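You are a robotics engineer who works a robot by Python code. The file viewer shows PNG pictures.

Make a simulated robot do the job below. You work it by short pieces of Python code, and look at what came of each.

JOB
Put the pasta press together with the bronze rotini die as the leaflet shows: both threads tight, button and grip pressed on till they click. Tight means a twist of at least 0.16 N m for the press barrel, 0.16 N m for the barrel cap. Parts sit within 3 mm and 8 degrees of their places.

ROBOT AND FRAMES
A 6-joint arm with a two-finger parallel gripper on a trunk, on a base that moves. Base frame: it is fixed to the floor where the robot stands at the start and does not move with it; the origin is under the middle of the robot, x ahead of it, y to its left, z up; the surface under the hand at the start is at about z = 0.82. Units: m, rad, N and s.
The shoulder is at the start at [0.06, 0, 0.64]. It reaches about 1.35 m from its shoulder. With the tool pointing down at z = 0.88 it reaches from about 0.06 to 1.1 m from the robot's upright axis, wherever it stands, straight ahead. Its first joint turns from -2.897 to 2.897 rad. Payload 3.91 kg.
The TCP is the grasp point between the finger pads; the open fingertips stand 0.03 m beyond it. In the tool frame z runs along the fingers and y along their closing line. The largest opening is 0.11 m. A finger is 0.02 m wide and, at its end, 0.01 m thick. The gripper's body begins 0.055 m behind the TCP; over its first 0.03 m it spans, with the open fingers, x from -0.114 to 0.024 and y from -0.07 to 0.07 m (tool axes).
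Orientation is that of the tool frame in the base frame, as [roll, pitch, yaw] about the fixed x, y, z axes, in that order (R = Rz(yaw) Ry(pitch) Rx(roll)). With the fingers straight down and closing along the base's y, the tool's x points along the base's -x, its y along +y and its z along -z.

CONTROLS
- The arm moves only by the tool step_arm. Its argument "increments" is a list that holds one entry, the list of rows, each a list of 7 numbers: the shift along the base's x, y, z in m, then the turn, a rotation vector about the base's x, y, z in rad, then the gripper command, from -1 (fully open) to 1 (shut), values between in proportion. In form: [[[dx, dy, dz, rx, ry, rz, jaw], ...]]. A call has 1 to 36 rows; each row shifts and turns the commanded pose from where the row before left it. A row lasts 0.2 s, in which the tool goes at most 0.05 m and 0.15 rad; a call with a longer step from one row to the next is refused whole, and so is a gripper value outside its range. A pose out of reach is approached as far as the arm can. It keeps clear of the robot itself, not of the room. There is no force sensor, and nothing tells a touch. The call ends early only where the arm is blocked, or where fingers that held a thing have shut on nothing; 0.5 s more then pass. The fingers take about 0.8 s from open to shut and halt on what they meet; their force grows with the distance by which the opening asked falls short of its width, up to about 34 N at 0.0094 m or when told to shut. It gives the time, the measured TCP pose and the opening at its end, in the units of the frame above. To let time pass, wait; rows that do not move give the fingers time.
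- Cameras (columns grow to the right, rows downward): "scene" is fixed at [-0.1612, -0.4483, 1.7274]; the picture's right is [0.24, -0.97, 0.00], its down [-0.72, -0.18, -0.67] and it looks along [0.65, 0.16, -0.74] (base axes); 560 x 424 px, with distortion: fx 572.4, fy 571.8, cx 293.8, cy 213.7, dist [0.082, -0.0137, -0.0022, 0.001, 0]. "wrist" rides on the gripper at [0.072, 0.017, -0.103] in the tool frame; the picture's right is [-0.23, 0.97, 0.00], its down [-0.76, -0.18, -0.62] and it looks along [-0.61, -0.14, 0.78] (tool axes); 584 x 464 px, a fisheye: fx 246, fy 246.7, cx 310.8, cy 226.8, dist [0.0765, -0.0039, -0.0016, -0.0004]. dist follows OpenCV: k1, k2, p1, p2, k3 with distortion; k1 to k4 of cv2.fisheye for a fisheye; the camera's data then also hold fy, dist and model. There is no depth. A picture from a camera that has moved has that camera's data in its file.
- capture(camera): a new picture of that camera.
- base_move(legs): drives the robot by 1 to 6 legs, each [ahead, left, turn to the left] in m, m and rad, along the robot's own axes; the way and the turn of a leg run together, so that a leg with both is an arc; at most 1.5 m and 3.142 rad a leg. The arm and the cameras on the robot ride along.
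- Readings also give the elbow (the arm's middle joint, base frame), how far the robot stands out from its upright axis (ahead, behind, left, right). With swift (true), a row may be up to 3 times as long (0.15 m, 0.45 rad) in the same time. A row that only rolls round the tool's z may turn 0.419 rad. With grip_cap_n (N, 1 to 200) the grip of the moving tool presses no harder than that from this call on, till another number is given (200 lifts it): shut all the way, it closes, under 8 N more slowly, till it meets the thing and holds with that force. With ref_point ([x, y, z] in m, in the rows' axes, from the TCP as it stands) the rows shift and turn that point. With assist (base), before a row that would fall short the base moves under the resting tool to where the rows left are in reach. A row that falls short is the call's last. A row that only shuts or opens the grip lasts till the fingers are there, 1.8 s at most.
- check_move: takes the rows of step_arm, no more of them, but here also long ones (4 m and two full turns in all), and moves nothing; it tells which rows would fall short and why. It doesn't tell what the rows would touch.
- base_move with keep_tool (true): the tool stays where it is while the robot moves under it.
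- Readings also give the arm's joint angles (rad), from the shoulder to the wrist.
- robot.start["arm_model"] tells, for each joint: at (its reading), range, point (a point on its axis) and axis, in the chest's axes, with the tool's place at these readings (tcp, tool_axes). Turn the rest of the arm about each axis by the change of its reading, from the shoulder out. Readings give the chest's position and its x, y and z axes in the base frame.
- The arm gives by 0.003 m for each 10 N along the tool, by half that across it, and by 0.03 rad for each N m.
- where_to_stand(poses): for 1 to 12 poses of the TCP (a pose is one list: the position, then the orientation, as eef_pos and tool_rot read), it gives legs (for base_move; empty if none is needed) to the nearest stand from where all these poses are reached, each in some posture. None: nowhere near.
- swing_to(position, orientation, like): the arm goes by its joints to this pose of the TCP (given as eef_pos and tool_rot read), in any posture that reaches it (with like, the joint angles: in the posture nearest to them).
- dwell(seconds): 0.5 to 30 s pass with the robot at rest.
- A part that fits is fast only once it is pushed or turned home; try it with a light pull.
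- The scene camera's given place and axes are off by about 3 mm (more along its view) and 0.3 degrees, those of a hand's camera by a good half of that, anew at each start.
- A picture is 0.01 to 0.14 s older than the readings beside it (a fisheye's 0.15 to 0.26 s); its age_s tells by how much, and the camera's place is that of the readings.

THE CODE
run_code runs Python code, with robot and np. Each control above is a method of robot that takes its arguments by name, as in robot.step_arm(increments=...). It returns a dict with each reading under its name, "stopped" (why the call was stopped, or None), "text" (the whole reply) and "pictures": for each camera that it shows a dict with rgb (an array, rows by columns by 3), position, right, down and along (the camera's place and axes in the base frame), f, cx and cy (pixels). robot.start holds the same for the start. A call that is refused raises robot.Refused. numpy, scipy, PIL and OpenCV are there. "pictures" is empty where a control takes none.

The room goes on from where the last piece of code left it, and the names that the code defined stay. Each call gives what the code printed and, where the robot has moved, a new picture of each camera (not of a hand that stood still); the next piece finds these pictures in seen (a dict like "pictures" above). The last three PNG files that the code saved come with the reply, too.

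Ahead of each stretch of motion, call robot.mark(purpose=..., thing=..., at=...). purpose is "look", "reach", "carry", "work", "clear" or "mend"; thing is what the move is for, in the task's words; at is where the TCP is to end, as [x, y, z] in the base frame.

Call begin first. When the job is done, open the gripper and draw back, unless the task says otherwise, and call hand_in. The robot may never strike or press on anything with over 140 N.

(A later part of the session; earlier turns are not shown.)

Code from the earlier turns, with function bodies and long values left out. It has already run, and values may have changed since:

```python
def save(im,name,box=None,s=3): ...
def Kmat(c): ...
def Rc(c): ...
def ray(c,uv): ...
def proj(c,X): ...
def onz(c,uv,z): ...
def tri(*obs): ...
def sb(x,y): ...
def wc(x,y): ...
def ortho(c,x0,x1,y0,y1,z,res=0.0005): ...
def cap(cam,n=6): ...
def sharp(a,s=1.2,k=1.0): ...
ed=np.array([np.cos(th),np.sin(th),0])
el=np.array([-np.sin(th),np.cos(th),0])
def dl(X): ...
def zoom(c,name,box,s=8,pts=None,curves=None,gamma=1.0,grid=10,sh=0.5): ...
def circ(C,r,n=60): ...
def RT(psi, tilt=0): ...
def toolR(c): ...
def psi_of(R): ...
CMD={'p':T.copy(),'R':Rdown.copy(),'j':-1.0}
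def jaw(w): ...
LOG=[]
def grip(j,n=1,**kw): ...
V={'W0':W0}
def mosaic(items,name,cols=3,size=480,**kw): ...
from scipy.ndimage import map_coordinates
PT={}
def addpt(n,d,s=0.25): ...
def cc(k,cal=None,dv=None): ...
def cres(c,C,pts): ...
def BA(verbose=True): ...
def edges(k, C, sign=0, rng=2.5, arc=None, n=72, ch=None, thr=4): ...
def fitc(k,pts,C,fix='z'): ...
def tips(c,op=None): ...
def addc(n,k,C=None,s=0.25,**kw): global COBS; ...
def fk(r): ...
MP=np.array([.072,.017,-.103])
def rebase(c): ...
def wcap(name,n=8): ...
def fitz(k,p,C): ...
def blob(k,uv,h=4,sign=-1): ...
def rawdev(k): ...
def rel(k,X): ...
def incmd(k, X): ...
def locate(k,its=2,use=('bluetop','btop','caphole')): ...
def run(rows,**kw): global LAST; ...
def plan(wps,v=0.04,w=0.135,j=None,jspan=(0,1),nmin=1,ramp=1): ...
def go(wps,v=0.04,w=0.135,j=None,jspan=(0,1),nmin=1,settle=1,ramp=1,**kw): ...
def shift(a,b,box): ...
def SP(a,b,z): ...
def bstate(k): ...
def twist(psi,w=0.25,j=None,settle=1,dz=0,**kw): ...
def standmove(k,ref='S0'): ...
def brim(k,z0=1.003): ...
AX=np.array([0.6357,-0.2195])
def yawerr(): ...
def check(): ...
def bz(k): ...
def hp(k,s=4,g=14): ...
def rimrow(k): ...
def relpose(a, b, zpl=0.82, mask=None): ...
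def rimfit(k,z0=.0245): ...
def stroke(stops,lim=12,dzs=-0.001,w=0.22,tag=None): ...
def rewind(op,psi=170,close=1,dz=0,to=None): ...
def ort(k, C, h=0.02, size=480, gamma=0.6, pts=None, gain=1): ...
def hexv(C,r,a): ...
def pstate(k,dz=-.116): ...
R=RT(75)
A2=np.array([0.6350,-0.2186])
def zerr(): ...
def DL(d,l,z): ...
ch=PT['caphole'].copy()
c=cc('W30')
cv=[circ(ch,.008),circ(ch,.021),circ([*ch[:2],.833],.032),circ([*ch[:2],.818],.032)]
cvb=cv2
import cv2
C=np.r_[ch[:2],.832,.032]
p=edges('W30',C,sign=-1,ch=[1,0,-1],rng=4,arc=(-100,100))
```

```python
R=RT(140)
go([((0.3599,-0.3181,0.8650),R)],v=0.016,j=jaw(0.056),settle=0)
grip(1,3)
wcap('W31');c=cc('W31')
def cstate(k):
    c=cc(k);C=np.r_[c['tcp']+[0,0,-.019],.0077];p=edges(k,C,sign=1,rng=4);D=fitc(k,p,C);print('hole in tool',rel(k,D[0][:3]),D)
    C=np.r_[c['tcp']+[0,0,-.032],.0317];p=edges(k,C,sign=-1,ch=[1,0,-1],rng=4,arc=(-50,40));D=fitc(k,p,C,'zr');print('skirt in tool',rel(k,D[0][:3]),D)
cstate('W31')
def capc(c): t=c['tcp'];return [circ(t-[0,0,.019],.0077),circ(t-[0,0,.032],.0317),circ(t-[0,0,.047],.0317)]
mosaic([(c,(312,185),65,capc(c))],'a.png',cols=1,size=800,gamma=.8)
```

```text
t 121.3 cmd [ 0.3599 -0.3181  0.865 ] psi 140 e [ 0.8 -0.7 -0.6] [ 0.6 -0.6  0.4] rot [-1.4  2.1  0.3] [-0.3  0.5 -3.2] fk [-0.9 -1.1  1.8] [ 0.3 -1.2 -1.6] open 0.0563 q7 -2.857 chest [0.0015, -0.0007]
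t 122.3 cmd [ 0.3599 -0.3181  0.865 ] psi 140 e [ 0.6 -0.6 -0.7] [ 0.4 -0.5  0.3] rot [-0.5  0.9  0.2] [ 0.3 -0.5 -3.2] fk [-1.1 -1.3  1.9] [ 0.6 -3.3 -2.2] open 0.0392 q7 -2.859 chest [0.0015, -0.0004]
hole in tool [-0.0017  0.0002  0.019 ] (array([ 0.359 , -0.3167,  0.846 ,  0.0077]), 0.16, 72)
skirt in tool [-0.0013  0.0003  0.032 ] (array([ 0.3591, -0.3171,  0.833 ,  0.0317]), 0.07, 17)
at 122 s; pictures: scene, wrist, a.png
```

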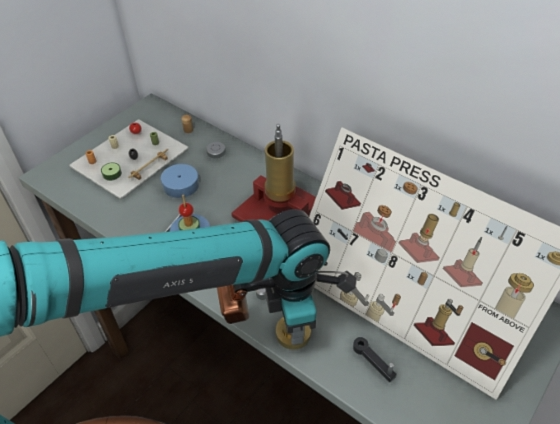

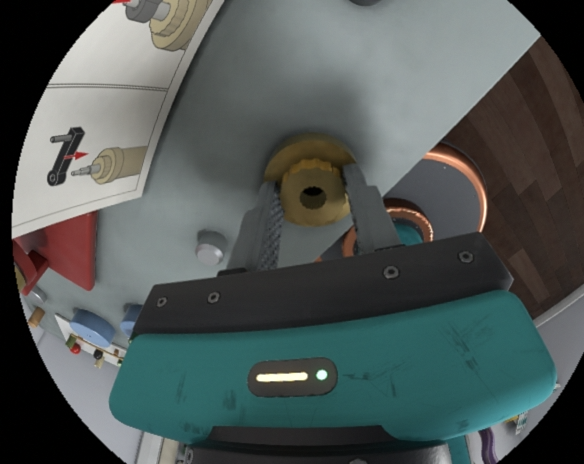

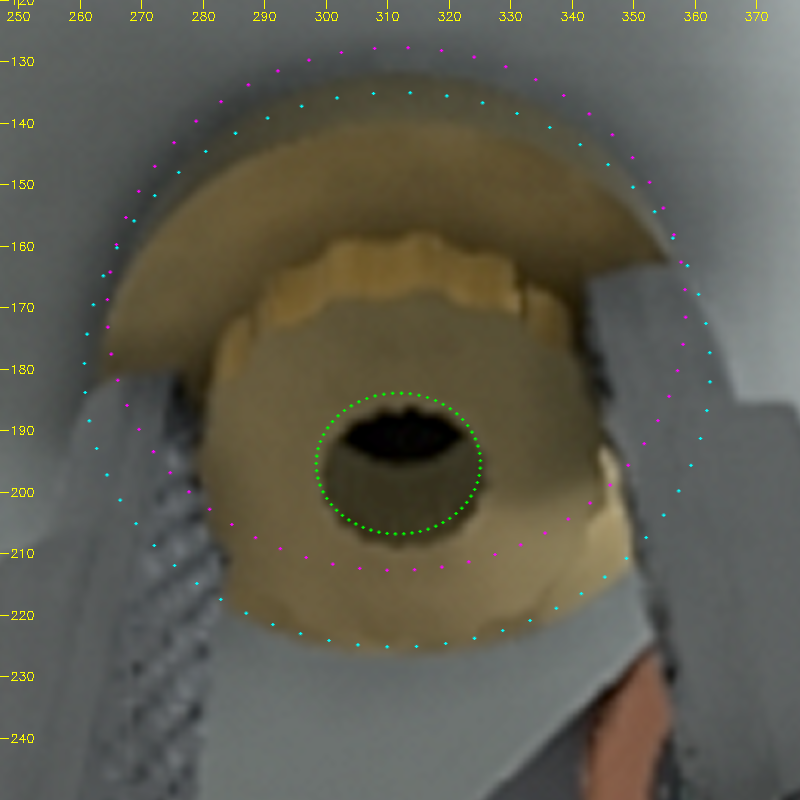

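```python
robot.mark(purpose='carry',thing='barrel cap',at=[*AX,1.042])
R=RT(170)
go([((0.363,-0.314,0.93),RT(140)),(DL(0.49,-0.06,1.06),RT(150)),(DL(0.59,0.025,1.13),RT(164)),((0.630,-0.218,1.125),RT(169)),((*AX,1.11),R)],v=0.032,ramp=3,settle=2)
wcap('W32');V['S21']=cap('scene');c=cc('W32');cstate('W32')
cb=[circ([*A2,.999],.0275)]
mosaic([(c,(312,165),70,capc(c)+cb),(cc('S21'),(279,132),32,capc(c)+cb)],'a.png',cols=2,size=720,gamma=.8)
```

```text
t 126.5 cmd [ 0.6357 -0.2195  1.11  ] psi 170 e [ 1.  -1.  -1.4] [ 2.1 -0.8 -0.3] rot [ 3.6 -0.6 -3.6] [ 5.2  1.4 -4.8] fk [-0.5 -1.2 -0.1] [ 3.1 -1.7 -4. ] open 0.0392 q7 -2.93 chest [0.0032, -0.0009]
hole in tool [-0.0015  0.0003  0.019 ] (array([ 0.6343, -0.219 ,  1.091 ,  0.0077]), 0.23, 59)
skirt in tool [-0.0013  0.0005  0.032 ] (array([ 0.6344, -0.2192,  1.078 ,  0.0317]), 0.08, 13)
at 127 s; pictures: scene, wrist, a.png
```

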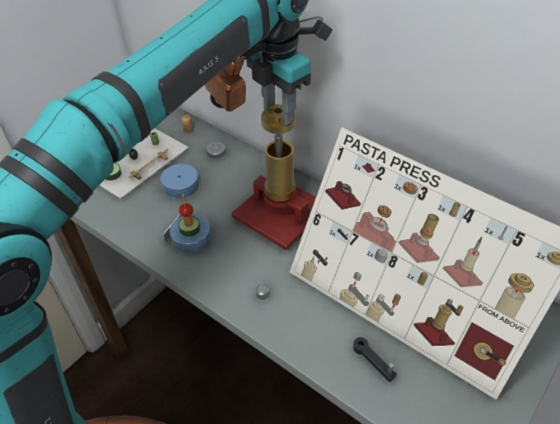

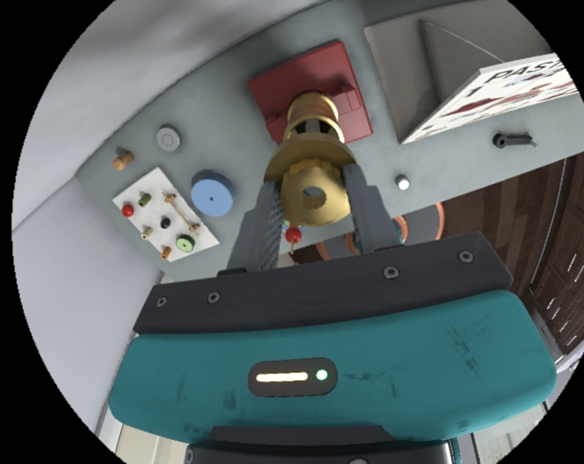

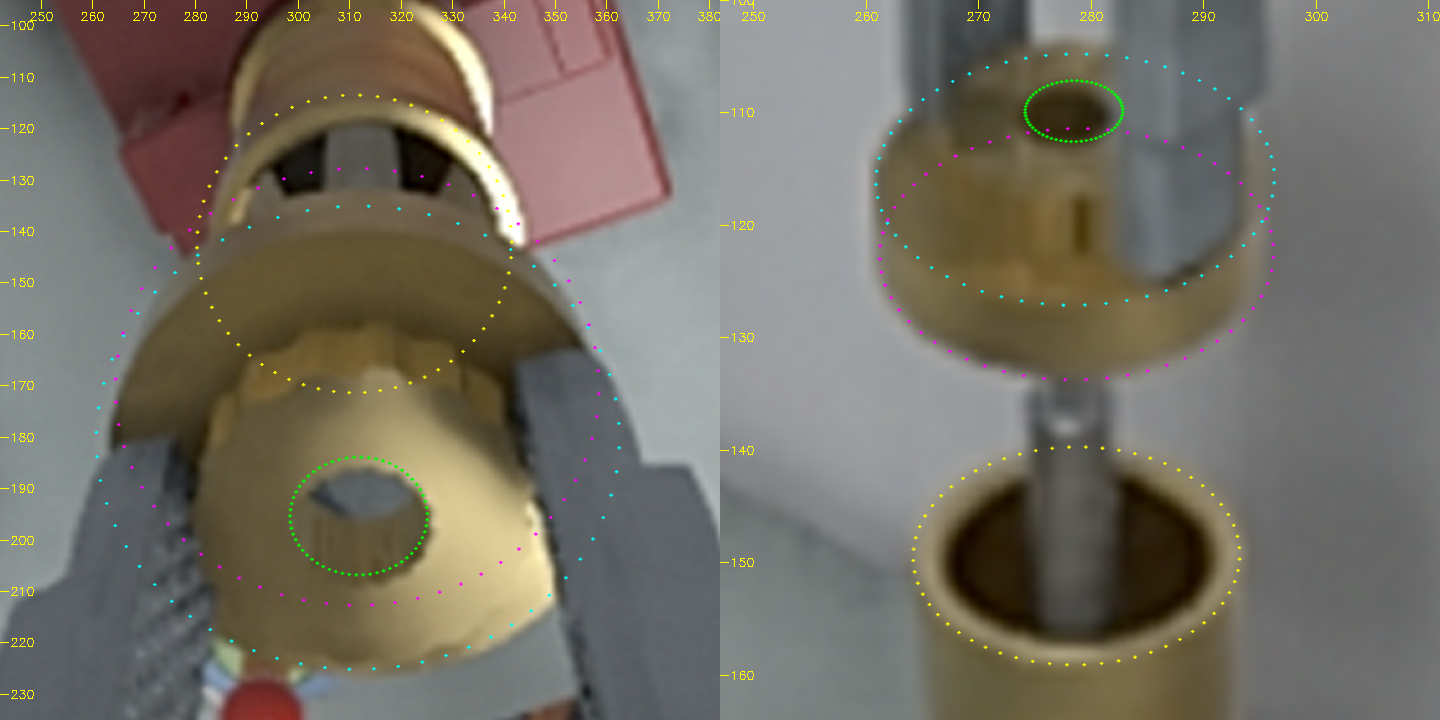

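```python
go([((0.6350,-0.2194,1.10),R),((0.6350,-0.2194,1.072),R)],v=0.009,settle=1)
wcap('W33');V['S22']=cap('scene');c=cc('W33')
cb=[circ([*A2,.999],.0275),circ([*A2,1.059],.0035,20)]
mosaic([(c,(312,165),60,cb),(cc('S22'),(279,140),32,capc(c)+cb)],'a.png',cols=2,size=720,gamma=.8)
```

```text
t 128.7 cmd [ 0.635  -0.2194  1.072 ] psi 170 e [ 0.2 -1.1 -0.6] [ 1.2 -0.1 -1.2] rot [ 2.9 -0.8 -3.2] [ 5.2  1.4 -6.8] fk [-0.7 -1.7  0.9] [ 3.1 -1.7 -5.2] open 0.0392 q7 -2.93 chest [0.0032, -0.0009]
at 129 s; pictures: scene, wrist, a.png
```

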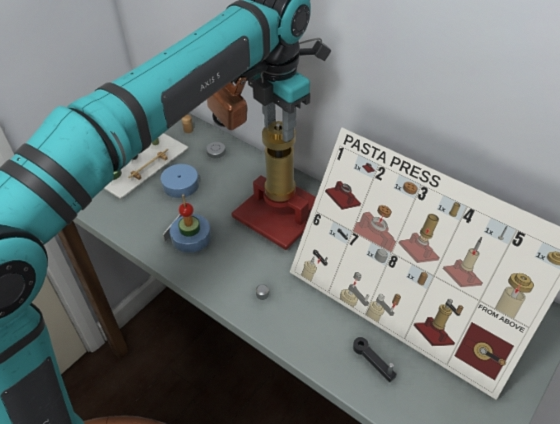

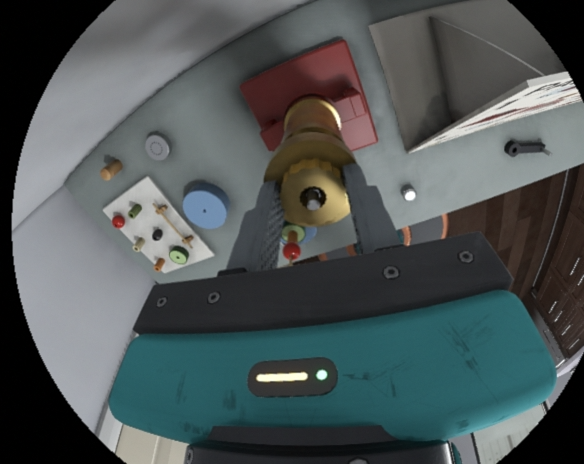

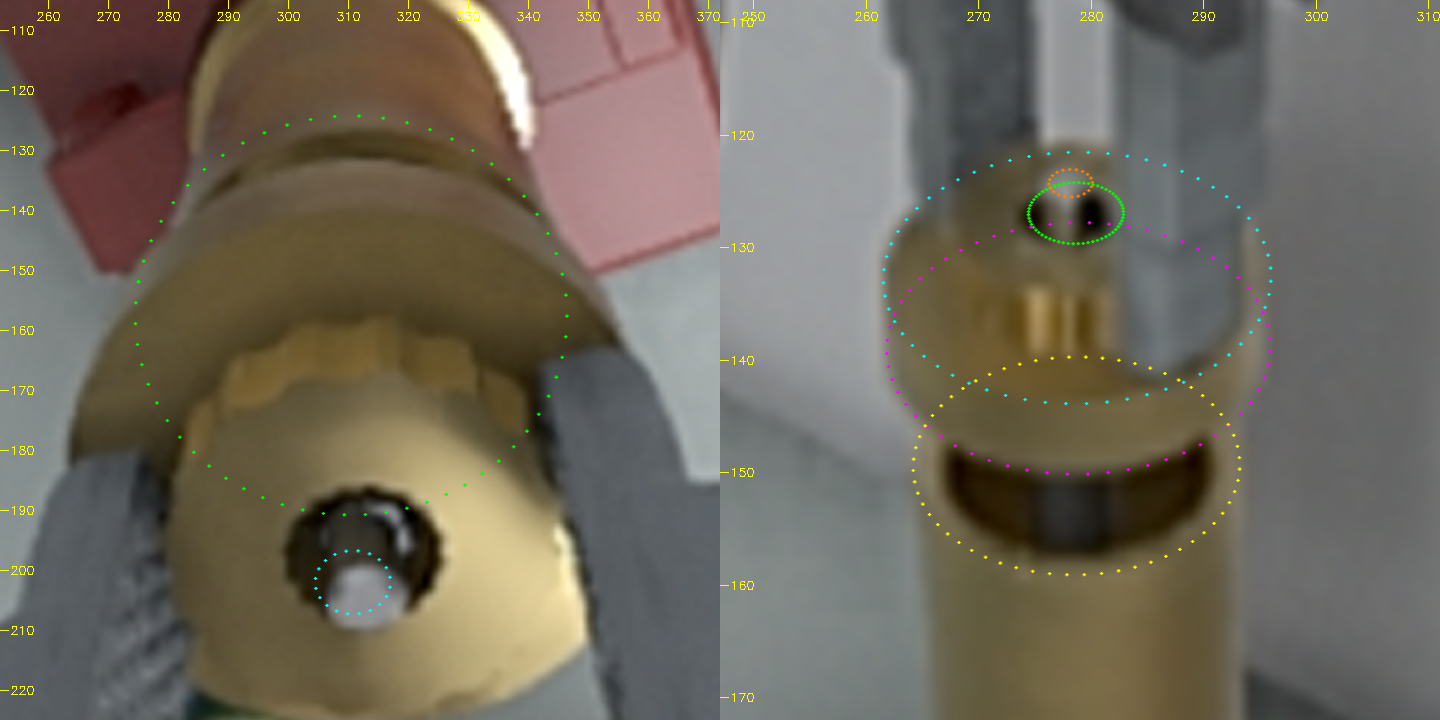

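```python
A3=np.array([0.6350,-0.2195])
go([((*A3,1.041),R)],v=0.007,settle=1)
wcap('W34');V['S23']=cap('scene');c=cc('W34');print(shift('W33','W34',(285,150,340,180)))
mosaic([(c,(312,185),70,cb),(cc('S23'),(279,145),30,capc(c))],'a.png',cols=2,size=720,gamma=.8)
```

```text
t 130.3 cmd [ 0.635  -0.2195  1.041 ] psi 170 e [-0.6 -2.4  2.5] [ 1.7 -2.2  2.7] rot [-0.  -0.6  2.5] [ 0.5 -0.3  1.2] fk [-0.6 -2.1  2. ] [ 1.9 -2.4  1.6] open 0.0392 q7 -2.937 chest [0.0031, -0.001]
(array([0.11, 0.03]), 0.79)
at 130 s; pictures: scene, wrist, a.png
```

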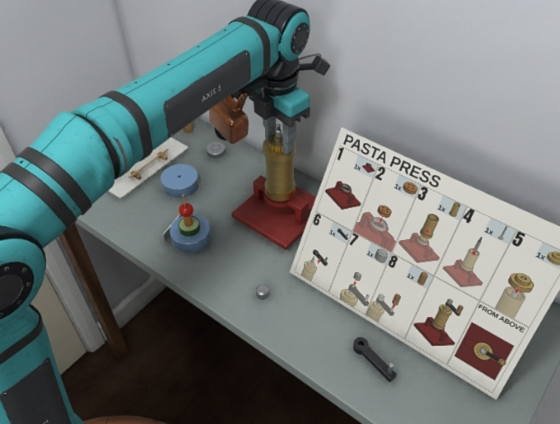

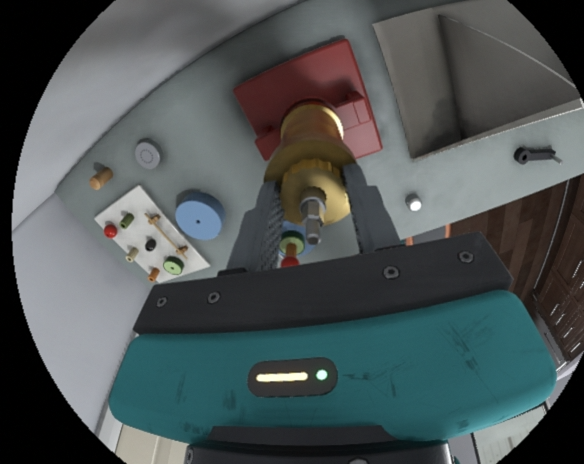

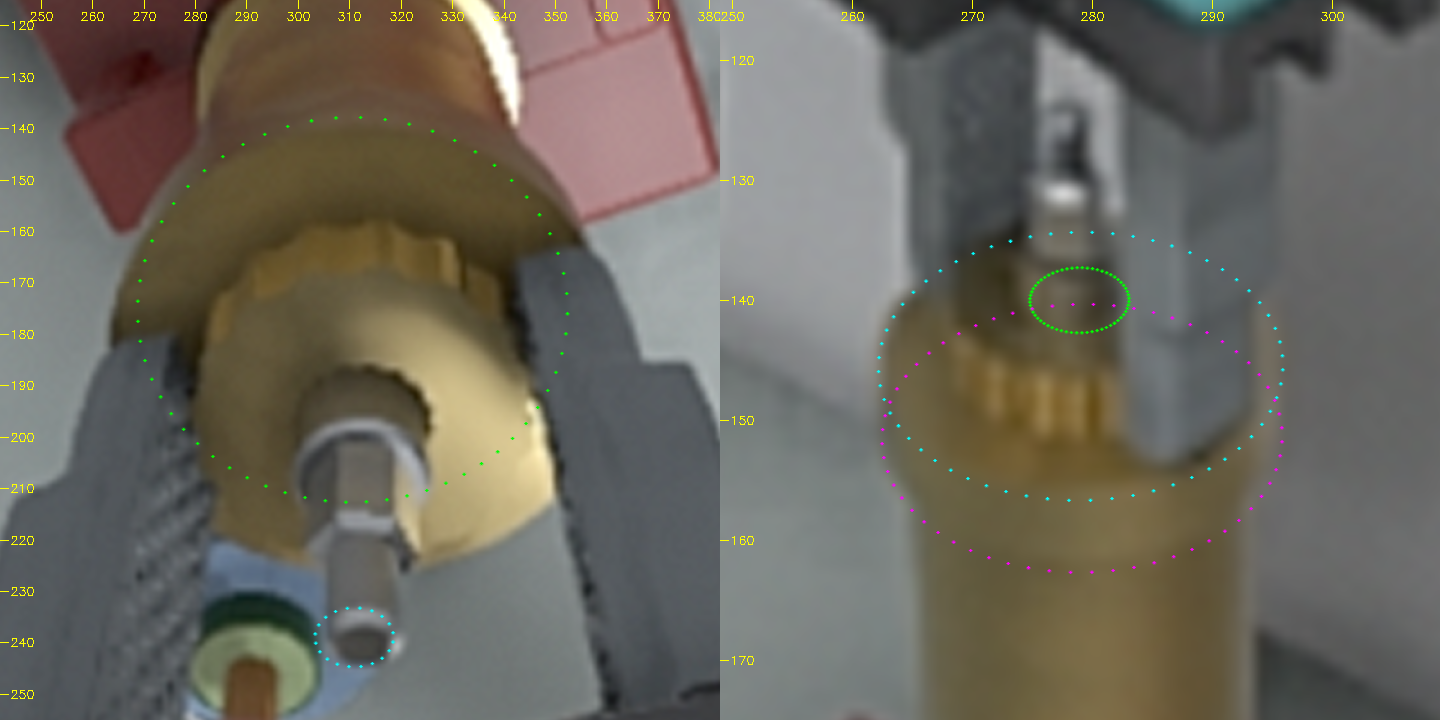

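```python
A3=np.array([0.6352,-0.2197])
robot.mark(purpose='work',thing='barrel cap',at=[*A3,1.036])
t=stroke([62],lim=13,dzs=0.0,w=0.25,tag='c1');V['Sc1']=cap('scene')
zc=1.0435
for n_ in (2,3):
    if t:break
    rewind(0.054,to=[*A3,zc]);wcap('c%d_170'%n_);print('knob',shift('W34','c%d_170'%n_,(275,136,345,156)))
    t=stroke([62],lim=13,dzs=-0.00078,w=0.25,tag='c%d'%n_);zc-=0.00078
    V['Sc%d'%n_]=cap('scene');print(shift('Sc1','Sc%d'%n_,(268,150,292,165)))
mosaic([(cc('c%d_170'%n_),(312,185),70),(cc('c%d_62'%n_),(312,185),70),(cc('Sc%d'%n_),(279,145),30)],'a.png',gamma=.8)
```

```text
t 132.5 cmd [ 0.635  -0.2195  1.041 ] psi 62 e [-1.2 -2.4  2. ] [-0.6 -1.2  0.6] rot [-3.5  3.3  5.6] [-4.3  4.3  4.2] fk [-2.3 -1.2  3.1] [-4.5 -0.7  4.9] open 0.0392 q7 -1.052 chest [0.0023, -0.0011]
   yaw err 4.9 stand [-0.03  0.08] [ 0.03 -0.02]
t 135.5 cmd [ 0.6352 -0.2197  1.0435] psi 170 e [ 0.2 -1.2 -1.3] [ 0.4 -0.2 -0.1] rot [-0.2 -1.5  3.4] [ 2.7 -0.6  0.2] fk [-1.1 -1.9 -0.3] [ 0.2 -2.   1.6] open 0.0394 q7 -2.936 chest [0.0028, -0.0011]
knob (array([-0.08, -0.19]), 0.99)
t 137.7 cmd [ 0.6352 -0.2197  1.0427] psi 62 e [-2.  -0.5 -0.1] [-1.  -0.3 -0.2] rot [-2.8  2.9  7.2] [-4.9  5.   5.2] fk [-4.8 -0.3  1.7] [-3.3  3.   7.1] open 0.0394 q7 -1.054 chest [0.0022, -0.0009]
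   yaw err 6.5 stand [0.   0.05] [ 0.03 -0.01]
(array([0.2 , 0.11]), 0.94)
t 140.7 cmd [ 0.6352 -0.2197  1.0427] psi 170 e [ 0.5 -0.2 -1.8] [ 0.5 -0.4  1.6] rot [ 0.  -2.9  6.9] [ 0.6 -3.9  6.2] fk [-4.3 -0.9  1.6] [-1.1 -5.   4.7] open 0.0385 q7 -2.939 chest [0.0026, -0.0009]
knob (array([-0.16, -0.57]), 0.97)
t 142.9 cmd [ 0.6352 -0.2197  1.0419] psi 62 e [-1.1 -1.4 -0.8] [-2.3 -0.5 -0.1] rot [-2.8  5.9  7.3] [-1.9  4.9  8.2] fk [-4.3 -1.1  2.3] [-2.2  0.8  7. ] open 0.0385 q7 -1.056 chest [0.0026, -0.0008]
   yaw err 7.5 stand [-0.03  0.06] [0.01 0.  ]
(array([-0.25,  0.86]), 0.77)
at 143 s; pictures: scene, wrist, a.png
```

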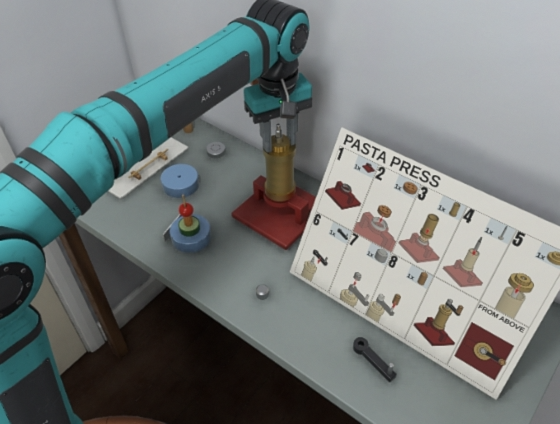

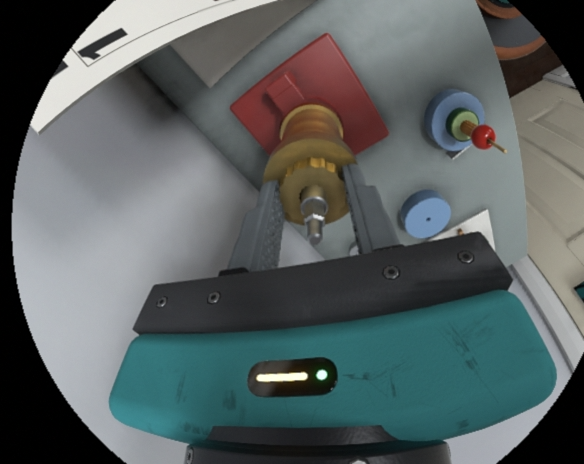

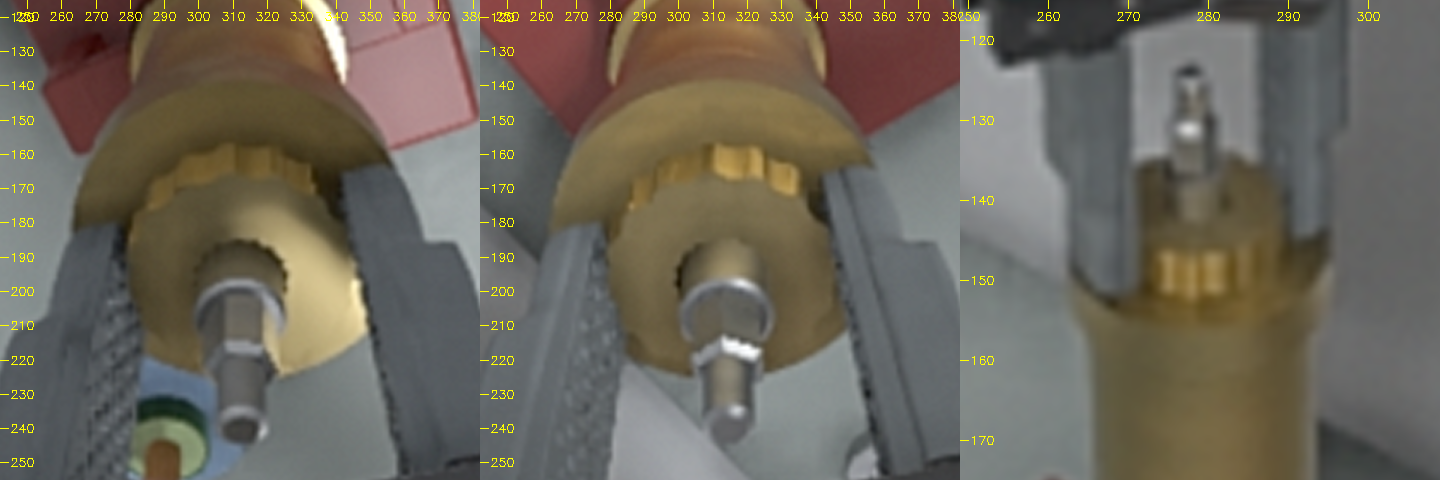

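```python
for n_ in (4,5,6,7):
    rewind(0.054,to=[*A3,zc]);wcap('c%d_170'%n_);print('knob',shift('W34','c%d_170'%n_,(275,136,345,156)))
    t=stroke([62] if n_<6 else [116,62],lim=14,dzs=-0.00078,w=0.25,tag='c%d'%n_);zc-=0.00078
    V['Sc%d'%n_]=cap('scene')
    if t:break
wcap('cl')
mosaic([(cc('c%d_170'%n_),(312,185),70),(cc('cl'),(312,185),70),(cc('Sc%d'%n_),(279,145),30)],'a.png',gamma=.8)
```

```text
t 145.9 cmd [ 0.6352 -0.2197  1.0419] psi 170 e [ 0.3 -0.6 -0.7] [-0.9 -1.3  0.4] rot [-1.1  0.9  6.7] [-1.4 -1.5  5.2] fk [-1.3 -1.8  2.6] [-0.9 -4.5  4.7] open 0.0396 q7 -2.939 chest [0.0031, -0.0011]
knob (array([-0.24, -0.21]), 0.98)
t 148.1 cmd [ 0.6352 -0.2197  1.0412] psi 62 e [-1.3 -1.6 -0.8] [-2.4 -1.   0.6] rot [-4.3  5.2  6.7] [-3.8  7.2  5.2] fk [-4.7 -1.7  0.5] [-3.3  3.1  3.2] open 0.0396 q7 -1.052 chest [0.0023, -0.0009]
   yaw err 5.0 stand [-0.01  0.04] [0.02 0.01]
t 150.9 cmd [ 0.6352 -0.2197  1.0412] psi 170 e [ 1.3 -0.2  0.4] [-0.5 -1.2  0.1] rot [1.7 2.2 3.9] [3.2 3.9 3.2] fk [-3.8 -0.8  0.3] [ 2.9 -0.1  2.6] open 0.0384 q7 -2.937 chest [0.0026, -0.0009]
knob (array([-0.32, -0.96]), 0.96)
t 153.1 cmd [ 0.6352 -0.2197  1.0404] psi 62 e [ 0.2 -0.6  0. ] [-1.8  0.1 -0.2] rot [ 0.3 -1.2  6.7] [0.5 0.4 7.2] fk [-4.3 -0.9  0.2] [ 1.4 -3.9  5.6] open 0.0384 q7 -1.056 chest [0.0025, -0.0008]
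   yaw err 6.5 stand [-0.05  0.06] [ 0.03 -0.02]
t 155.7 cmd [ 0.6352 -0.2197  1.0404] psi 170 e [-1.5 -0.7  0.6] [-0.1 -0.7 -0.2] rot [5.  2.  7.5] [3.7 4.7 5.2] fk [-4.1 -1.   1.1] [4.1 0.5 5.5] open 0.039 q7 -2.941 chest [0.0026, -0.0008]
knob (array([-0.05, -1.3 ]), 0.96)
t 157.1 cmd [ 0.6352 -0.2197  1.04  ] psi 116 e [-0.9 -2.3 -1.2] [ 0.4 -1.4  0.8] rot [-0.2  1.2  2.2] [ 0.  -0.6  0.7] fk [-3.6 -1.6  0.4] [ 0.6 -1.3  1.1] open 0.0384 q7 -1.993 chest [0.0025, -0.0012]
   yaw err 1.3 stand [-0.02  0.01] [ 0.02 -0.01]
tight?
at 157 s; pictures: scene, wrist, a.png
```

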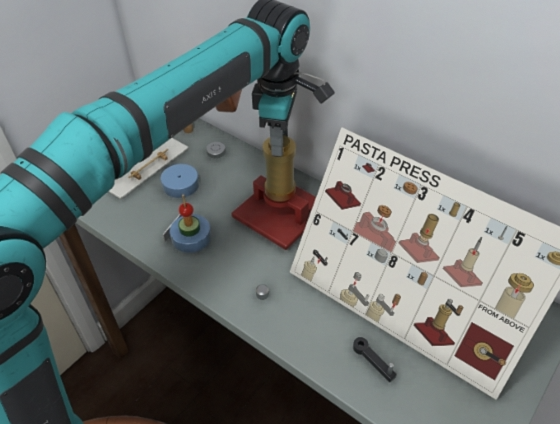

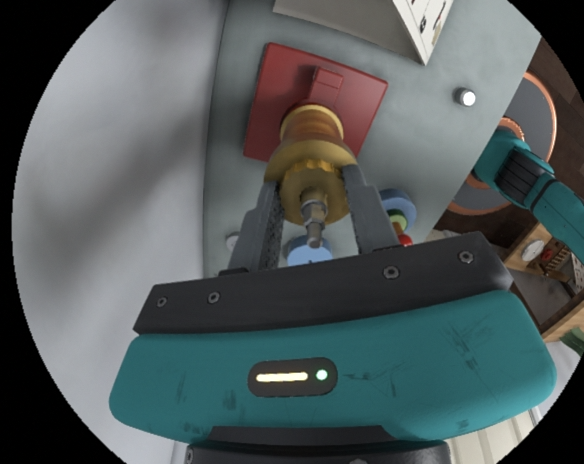

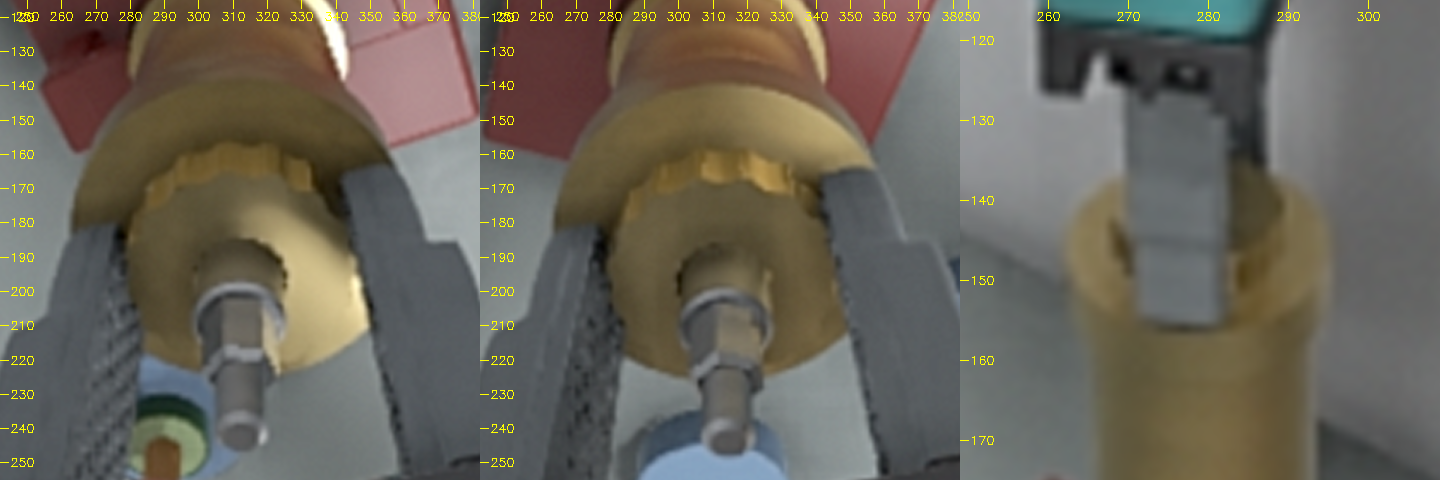

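```python
def stroke(stops,lim=12,dzs=-0.001,w=0.22,tag=None):
    for s in stops:
        run(twist(s,w=w,settle=0,dz=dzs*((psi_of(CMD['R'])%360)-s)/108))
        y,m=check()
        if tag: wcap(tag+'_%d'%s)
        if y>lim or m>0.7: print('tight?');return True
    return False
t=stroke([62],lim=14,dzs=-0.00085,w=0.25,tag='c6');zc-=0.0004
for n_ in (7,8,9):
    if t:break
    rewind(0.054,to=[*A3,zc]);wcap('c%d_170'%n_);print('knob',shift('W34','c%d_170'%n_,(275,136,345,156)))
    t=stroke([116,62] if n_<9 else [134,98,62],lim=14,dzs=-0.00085,w=0.25,tag='c%d'%n_);zc-=0.00085
    V['Sc%d'%n_]=cap('scene')
wcap('cl')
mosaic([(cc(k),(312,185),60) for k in V if k.startswith(('c8_','c9_'))],'a.png',gamma=.8,cols=4,size=380,grid=20)
```

```text
t 158.5 cmd [ 0.6352 -0.2197  1.0396] psi 62 e [-1.9 -1.8 -0.7] [-2.4 -0.8  1.2] rot [-3.6  5.   3.1] [-2.7  4.3  2.2] fk [-4.6 -1.4  1.2] [-1.7  1.2  2. ] open 0.0384 q7 -1.051 chest [0.0021, -0.0009]
   yaw err 2.4 stand [-0.03  0.04] [ 0.03 -0.01]
t 161.5 cmd [ 0.6352 -0.2197  1.0392] psi 170 e [-1.  -0.1  1.2] [-0.2 -1.3  2.1] rot [-0.4 -0.6  4.7] [ 0.6 -3.9  4.2] fk [-4.3 -0.8  1.4] [-0.5 -3.2  2.8] open 0.0389 q7 -2.937 chest [0.0025, -0.0008]
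knob (array([-0.13, -1.01]), 0.94)
t 162.9 cmd [ 0.6352 -0.2197  1.0388] psi 116 e [-0.5 -2.9  0.3] [-0.9 -0.6  1.2] rot [-2.   0.2 11.9] [-0.1  1.6  9.7] fk [-3.7 -1.9  1.6] [-1.3 -0.6 10.2] open 0.0386 q7 -2.002 chest [0.0025, -0.0011]
   yaw err 10.6 stand [0.   0.02] [ 0.04 -0.02]
t 164.4 cmd [ 0.6352 -0.2197  1.0384] psi 62 e [-0.8 -1.1  1.9] [-1.6 -0.7  2.4] rot [-0.6  3.4  7.1] [-3.   2.7  6.2] fk [-4.5 -1.5  1.3] [-0.7  0.9  4.7] open 0.0386 q7 -1.054 chest [0.0021, -0.001]
   yaw err 6.0 stand [-0.02  0.05] [ 0.01 -0.02]
t 167.3 cmd [ 0.6352 -0.2197  1.0384] psi 170 e [-0.7  0.1  1.1] [ 0.5 -0.2  0.4] rot [ 1.7 -1.   3.1] [ 0.3 -2.5  4.2] fk [-2.8 -1.2  3.1] [ 1.6 -3.7  4.5] open 0.0386 q7 -2.939 chest [0.0027, -0.001]
knob (array([0.16, 0.03]), 0.97)
t 168.7 cmd [ 0.6352 -0.2197  1.0379] psi 116 e [-0.8 -2.4  2.2] [-0.2 -0.7  2.9] rot [-0.4 -1.7  7.5] [ 0.  -0.6  3.7] fk [-3.5 -1.5  2.8] [-0.2 -3.5  5.2] open 0.0386 q7 -1.997 chest [0.0022, -0.0011]
   yaw err 5.5 stand [-0.03  0.  ] [ 0.02 -0.  ]
t 170.2 cmd [ 0.6352 -0.2197  1.0375] psi 62 e [-1.3  0.1  1.7] [-1.4 -0.3  2.1] rot [-3.7  2.5  5.6] [-3.8  2.1  3.2] fk [-4.8 -1.4  2.4] [-1.8  0.9  2. ] open 0.0386 q7 -1.051 chest [0.0018, -0.0008]
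   yaw err 3.6 stand [-0.02  0.04] [ 0.03 -0.02]
t 172.8 cmd [ 0.6352 -0.2197  1.0375] psi 170 e [0.2 0.2 1.1] [-0.2 -0.8  3.2] rot [-0.7  3.3  7.1] [-0.3  2.5  6.2] fk [-4.1 -1.1  3.8] [1.2 1.1 4.7] open 0.0386 q7 -2.939 chest [0.0021, -0.0007]
knob (array([-0.34, -1.02]), 0.97)
t 174.0 cmd [ 0.6352 -0.2197  1.0372] psi 134 e [-0.1 -0.   1.2] [-1.5 -0.6  2.6] rot [1.7 0.7 8.9] [0.9 3.1 7.5] fk [-3.5 -0.8  4.1] [ 2.3 -1.5  7. ] open 0.0386 q7 -2.313 chest [0.0021, -0.0007]
   yaw err 7.8 stand [-0.01  0.06] [ 0.02 -0.02]
t 175.3 cmd [ 0.6352 -0.2197  1.0369] psi 98 e [-0.8  0.5  2.3] [-1.8 -0.1  3.3] rot [-1.3  2.3  5.1] [-2.5  2.3  2.8] fk [-4.2 -1.4  3.9] [-1.7 -1.1  3.5] open 0.0386 q7 -1.681 chest [0.002, -0.0007]
   yaw err 3.8 stand [-0.05  0.03] [ 0.02 -0.03]
t 176.5 cmd [ 0.6352 -0.2197  1.0366] psi 62 e [-1.   0.7  2.4] [-0.  -1.2  3.4] rot [0.1 3.7 7.1] [0.9 4.6 6.2] fk [-4.6 -1.4  3.8] [-0.7  1.4  4.7] open 0.0386 q7 -1.054 chest [0.0017, -0.0007]
   yaw err 6.0 stand [-0.04  0.05] [ 0.01 -0.02]
at 176 s; pictures: scene, wrist, a.png
```

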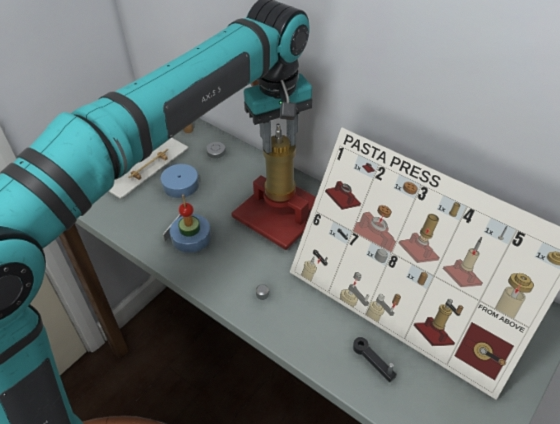

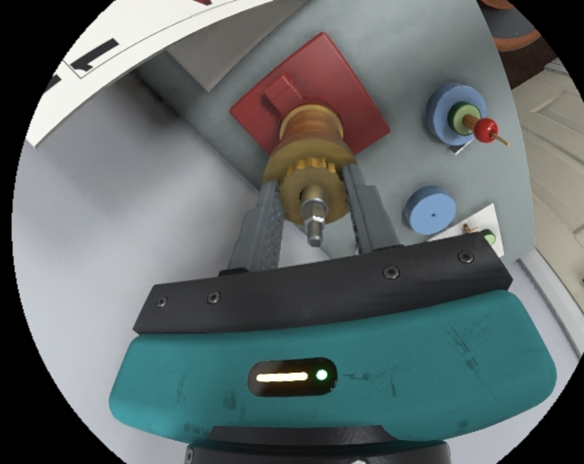

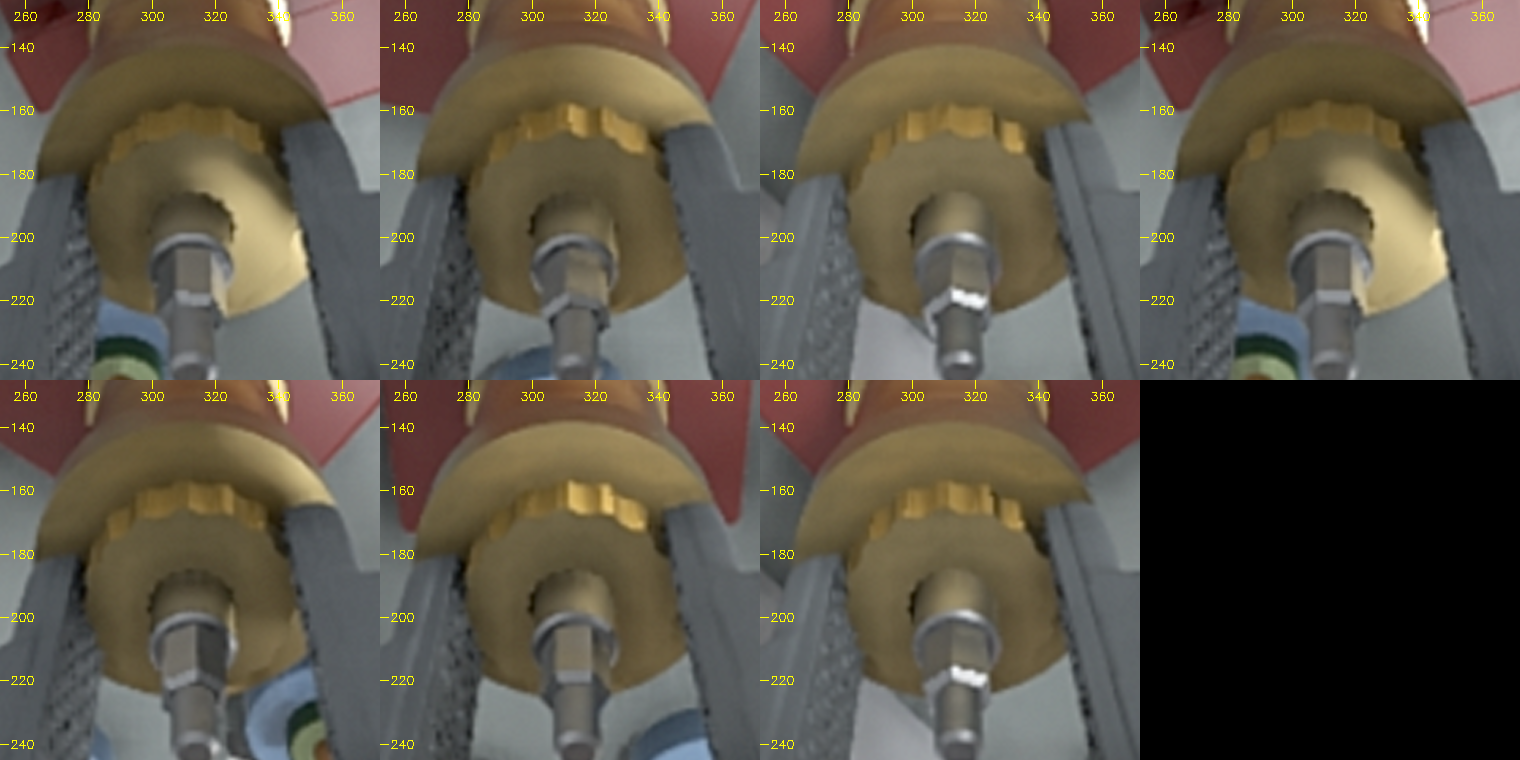

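```python
def rewind2(op,to,psi=170):
    d=np.array(to)-CMD['p']
    t_=np.array(twist(psi,w=0.38,j=jaw(op),settle=0))
    run(np.r_[[[0,0,0,0,0,0,jaw(op)],[*d,0,0,0,jaw(op)]] if d[2]>0.0005 else [[0,0,0,0,0,0,jaw(op)]],t_,[[0,0,0,0,0,0,1],[0,0,0,0,0,0,1]]])
def capdepth(k):
    a=shift('W34',k,(275,136,345,156))[0][1];b=shift('W34',k,(302,226,324,250))[0][1];print('skirt px',a,'pin px',b,'cap sunk mm %.1f'%(b/1.4-a/1.0))
for n_ in range(2,10):capdepth('c%d_170'%n_)
for n_ in (10,11):
    rewind2(0.054,to=[*A3,1.0418] if n_==10 else CMD['p']);wcap('c%d_170'%n_);capdepth('c%d_170'%n_)
    t=stroke([116,62],lim=14,dzs=-0.00075,w=0.25,tag='c%d'%n_)
    if t:break
mosaic([(cc(k),(312,190),62) for k in V if k.startswith(('c10_','c11_'))],'a.png',gamma=.8,cols=3,size=400,grid=20)
```

```text
skirt px -0.19 pin px -0.02 cap sunk mm 0.2
skirt px -0.57 pin px 0.09 cap sunk mm 0.6
skirt px -0.21 pin px 1.2 cap sunk mm 1.1
skirt px -0.96 pin px 1.58 cap sunk mm 2.1
skirt px -1.3 pin px 1.79 cap sunk mm 2.6
skirt px -1.01 pin px 1.49 cap sunk mm 2.1
skirt px 0.03 pin px 3.07 cap sunk mm 2.2
skirt px -1.02 pin px 2.52 cap sunk mm 2.8
t 179.4 cmd [ 0.6352 -0.2197  1.0418] psi 170 e [-0.5 -1.7  0.7] [ 0.6 -1.1  0.1] rot [-2.2 -6.3  6.4] [-0.3 -3.4  6.2] fk [-3.1 -1.   0.8] [ 0.1 -7.3  4.5] open 0.0396 q7 -2.939 chest [0.0028, -0.001]
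skirt px -0.31 pin px 0.94 cap sunk mm 1.0
t 180.8 cmd [ 0.6352 -0.2197  1.0414] psi 116 e [ 0.  -1.4  0.2] [-1.4 -1.9 -0.2] rot [-4.6 -1.4  5.1] [-6.9 -2.   1.7] fk [-3.7 -0.9  0.1] [-3.6 -3.9  5.3] open 0.0396 q7 -1.995 chest [0.0026, -0.0012]
   yaw err 4.0 stand [-0.    0.04] [ 0.01 -0.01]
t 182.2 cmd [ 0.6352 -0.2197  1.0411] psi 62 e [-0.4 -1.6  0.5] [-2.3 -0.7 -0.7] rot [-7.2  5.7  0.8] [-4.9  5.1  3.2] fk [-4.9 -1.3  1.7] [-5.9  1.1 -0. ] open 0.0396 q7 -1.047 chest [0.0024, -0.0012]
   yaw err 1.3 stand [-0.02  0.06] [ 0.02 -0.02]
t 185.0 cmd [ 0.6352 -0.2197  1.0411] psi 170 e [ 0.3 -0.8 -1.6] [ 0.5 -0.7  0.7] rot [ 3.9 -0.1  4.1] [ 4.9 -0.8  2.2] fk [-3.1 -0.9  0.3] [ 5.  -2.8  3.4] open 0.039 q7 -2.939 chest [0.0028, -0.0009]
skirt px -0.7 pin px 2.02 cap sunk mm 2.1
t 186.4 cmd [ 0.6352 -0.2197  1.0407] psi 116 e [ 0.  -1.  -1.7] [-0.3 -1.5  0.3] rot [-0.8  1.6  9.2] [-0.2  2.6  7.7] fk [-3.9 -1.4 -0.3] [-0.8  1.5  6.3] open 0.0391 q7 -1.998 chest [0.0027, -0.0009]
   yaw err 7.8 stand [-0.02  0.03] [ 0.01 -0.01]
t 187.8 cmd [ 0.6352 -0.2197  1.0403] psi 62 e [-1.2 -0.3  0. ] [-0.6 -1.2  0.3] rot [-2.3  8.7  8. ] [-0.7  9.7  6.1] fk [-4.7 -1.2  0.7] [0.3 7.2 5. ] open 0.0391 q7 -1.054 chest [0.0025, -0.0008]
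   yaw err 6.4 stand [-0.03  0.06] [ 0.02 -0.02]
at 188 s; pictures: scene, wrist, a.png
```

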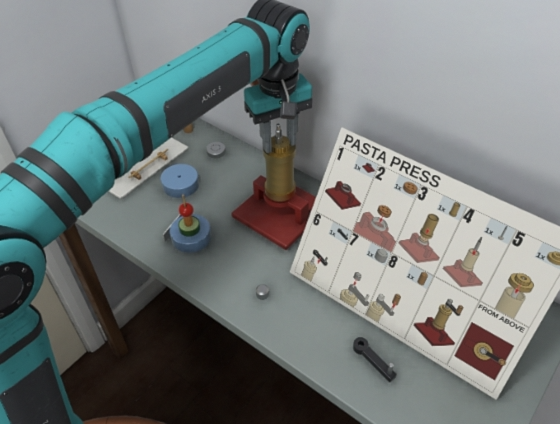

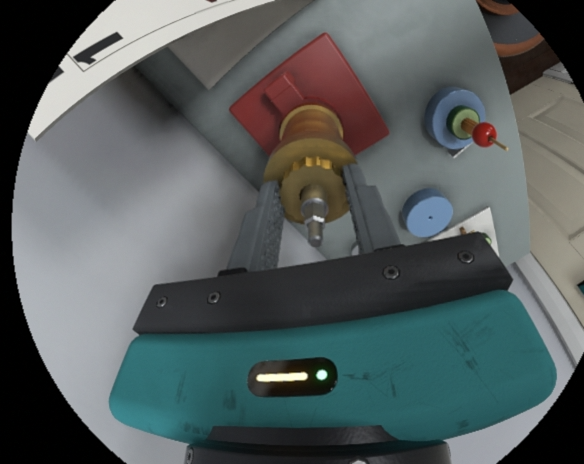

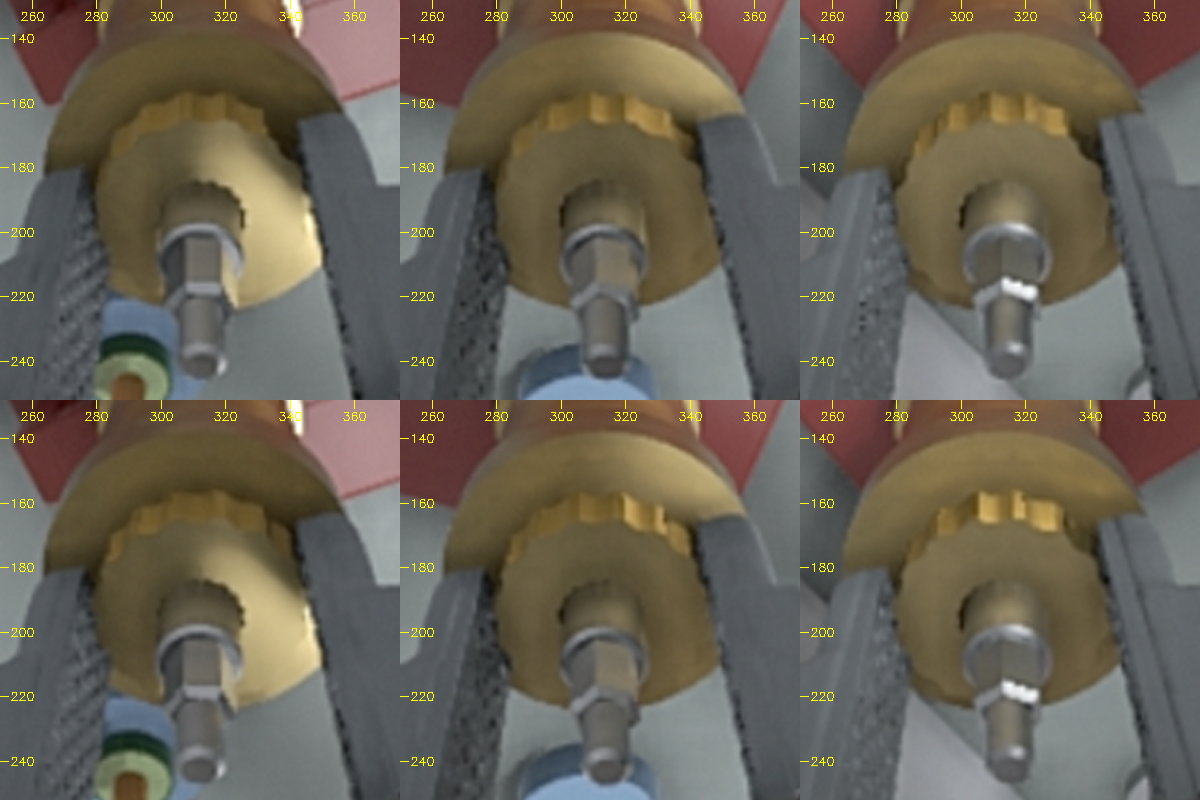

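```python
def capdepth(k):
    g=V[k]['rgbf'][:,309:316].mean(1);ys=np.arange(176,206,.05)
    pr=np.stack([map_coordinates(g[:,i],[ys],order=3) for i in range(3)],1)
    sh=ys[np.argmax(np.where(ys>192,pr[:,2],0))];d=np.gradient(pr[:,0]);ho=ys[np.argmin(np.where(ys<191,d,0))]
    c=cc(k)
    def zz(v,r):
        d=c['R'].T@ray(c,(312.3,v));o=c['R'].T@(c['position']-c['tcp']);h=np.hypot(*o[:2])+.0012-r;return o[2]+h*d[2]/np.hypot(*d[:2])
    return round((zz(ho,.0077)-zz(sh,.0067))*1e3,1)
print(capdepth('W34'),[capdepth('c%d_170'%n_) for n_ in range(2,12)])
for n_ in (12,13,14,15):
    rewind2(0.054,to=CMD['p']);wcap('c%d_170'%n_);print('bare rod',capdepth('c%d_170'%n_))
    t=stroke([116,62] if n_<14 else [134,98,62],lim=14,dzs=-0.00072,w=0.25,tag='c%d'%n_)
    if t:break
mosaic([(cc(k),(312,190),62) for k in V if k.startswith('c%d_'%n_)],'a.png',gamma=.8,cols=4,size=380,grid=20)
```

```text
11.2 [np.float64(11.3), np.float64(12.2), np.float64(12.2), np.float64(13.2), np.float64(13.5), np.float64(13.3), np.float64(13.4), np.float64(13.8), np.float64(13.4), np.float64(14.8)]
t 190.8 cmd [ 0.6352 -0.2197  1.0403] psi 170 e [-0.4 -0.7  0.4] [ 0.1 -0.9 -0.7] rot [1.  1.6 4.4] [2.4 0.8 4.2] fk [-3.2 -1.8  2.2] [ 0.5 -0.6  2.7] open 0.0391 q7 -2.937 chest [0.0032, -0.0011]
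bare rod 14.9
t 192.2 cmd [ 0.6352 -0.2197  1.0399] psi 116 e [-0.9 -1.1  0.5] [-0.6 -1.5  0.6] rot [ 0.8 -0.1  5.4] [3.  0.6 5.7] fk [-3.8 -1.9  1.8] [ 0.6 -1.2  5.1] open 0.0391 q7 -1.997 chest [0.0026, -0.0012]
   yaw err 5.4 stand [-0.03  0.01] [ 0.01 -0.01]
t 193.6 cmd [ 0.6352 -0.2197  1.0396] psi 62 e [-0.9 -0.8  0. ] [-0.9 -0.1 -0.4] rot [-2.9  5.7  2.4] [-2.6  5.7  2.2] fk [-3.2 -0.4  2.9] [-2.9  4.   2. ] open 0.0391 q7 -1.049 chest [0.0023, -0.0009]
   yaw err 2.2 stand [-0.05  0.03] [ 0.02 -0.03]
t 196.6 cmd [ 0.6352 -0.2197  1.0396] psi 170 e [ 0.3 -1.4  0.3] [ 1.4 -0.6  0.5] rot [ 4.5 -0.2  4.6] [5.5 0.  1.2] fk [-2.2 -0.6  2.7] [ 5.  -3.   3.5] open 0.0393 q7 -2.939 chest [0.0026, -0.0009]
bare rod 15.4
t 198.0 cmd [ 0.6352 -0.2197  1.0392] psi 116 e [ 0.1 -1.5  0.4] [-0.9  0.   1.2] rot [2.  1.4 7.7] [ 3.1 -2.4  7.7] fk [-3.1 -0.7  3.3] [ 1.4 -3.9  7.1] open 0.0393 q7 -2.0 chest [0.0025, -0.0008]
   yaw err 7.5 stand [-0.03  0.04] [ 0.01 -0.03]
t 199.6 cmd [ 0.6352 -0.2197  1.0389] psi 62 e [-1.3 -0.9 -0.5] [-1.6 -0.6  0.3] rot [-0.1  0.7  5.7] [-2.  -1.6  4.2] fk [-3.  -0.5  3. ] [-0.5 -3.1  2.7] open 0.0393 q7 -1.052 chest [0.0026, -0.0008]
   yaw err 4.2 stand [-0.05  0.06] [ 0.01 -0.03]
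t 202.3 cmd [ 0.6352 -0.2197  1.0389] psi 170 e [-1.1 -0.1 -0.6] [ 0.5 -0.9  0.5] rot [ 7.2 -3.  -0.7] [ 4.9 -0.8 -2.8] fk [-1.9 -0.6  2.2] [ 5.  -2.8  0.4] open 0.0383 q7 -2.936 chest [0.0028, -0.0009]
bare rod 16.7
t 203.5 cmd [ 0.6352 -0.2197  1.0386] psi 134 e [-1.3 -0.2 -0.4] [ 0.  -0.9  0.6] rot [ 3.9 -3.2  4.4] [ 3.5 -3.6  4.5] fk [-2.5 -0.8  3.3] [ 1.7 -6.   3.9] open 0.0383 q7 -2.311 chest [0.0026, -0.0009]
   yaw err 4.3 stand [-0.08  0.04] [ 0.01 -0.01]
t 204.7 cmd [ 0.6352 -0.2197  1.0384] psi 98 e [-1.4 -0.5  1.1] [-0.1 -2.2  0.4] rot [-1.4 -4.3  2. ] [ 1.3 -3.   1.8] fk [-3.3 -0.5  3.6] [-0.1 -7.5  2.3] open 0.0383 q7 -1.681 chest [0.0026, -0.0008]
   yaw err 2.0 stand [-0.04 -0.  ] [ 0.02 -0.02]
t 205.9 cmd [ 0.6352 -0.2197  1.0381] psi 62 e [1.2 0.2 0.2] [-0.8  0.4  1.3] rot [-1.4  3.6 19.4] [-1.5  2.7 17.2] fk [-1.7 -0.   2.3] [-2.1  1.1 18.1] open 0.0392 q7 -1.065 chest [0.0029, -0.0009]
   yaw err 18.2 stand [-0.03  0.04] [ 0.01 -0.  ]
tight?
at 206 s; pictures: scene, wrist, a.png
```

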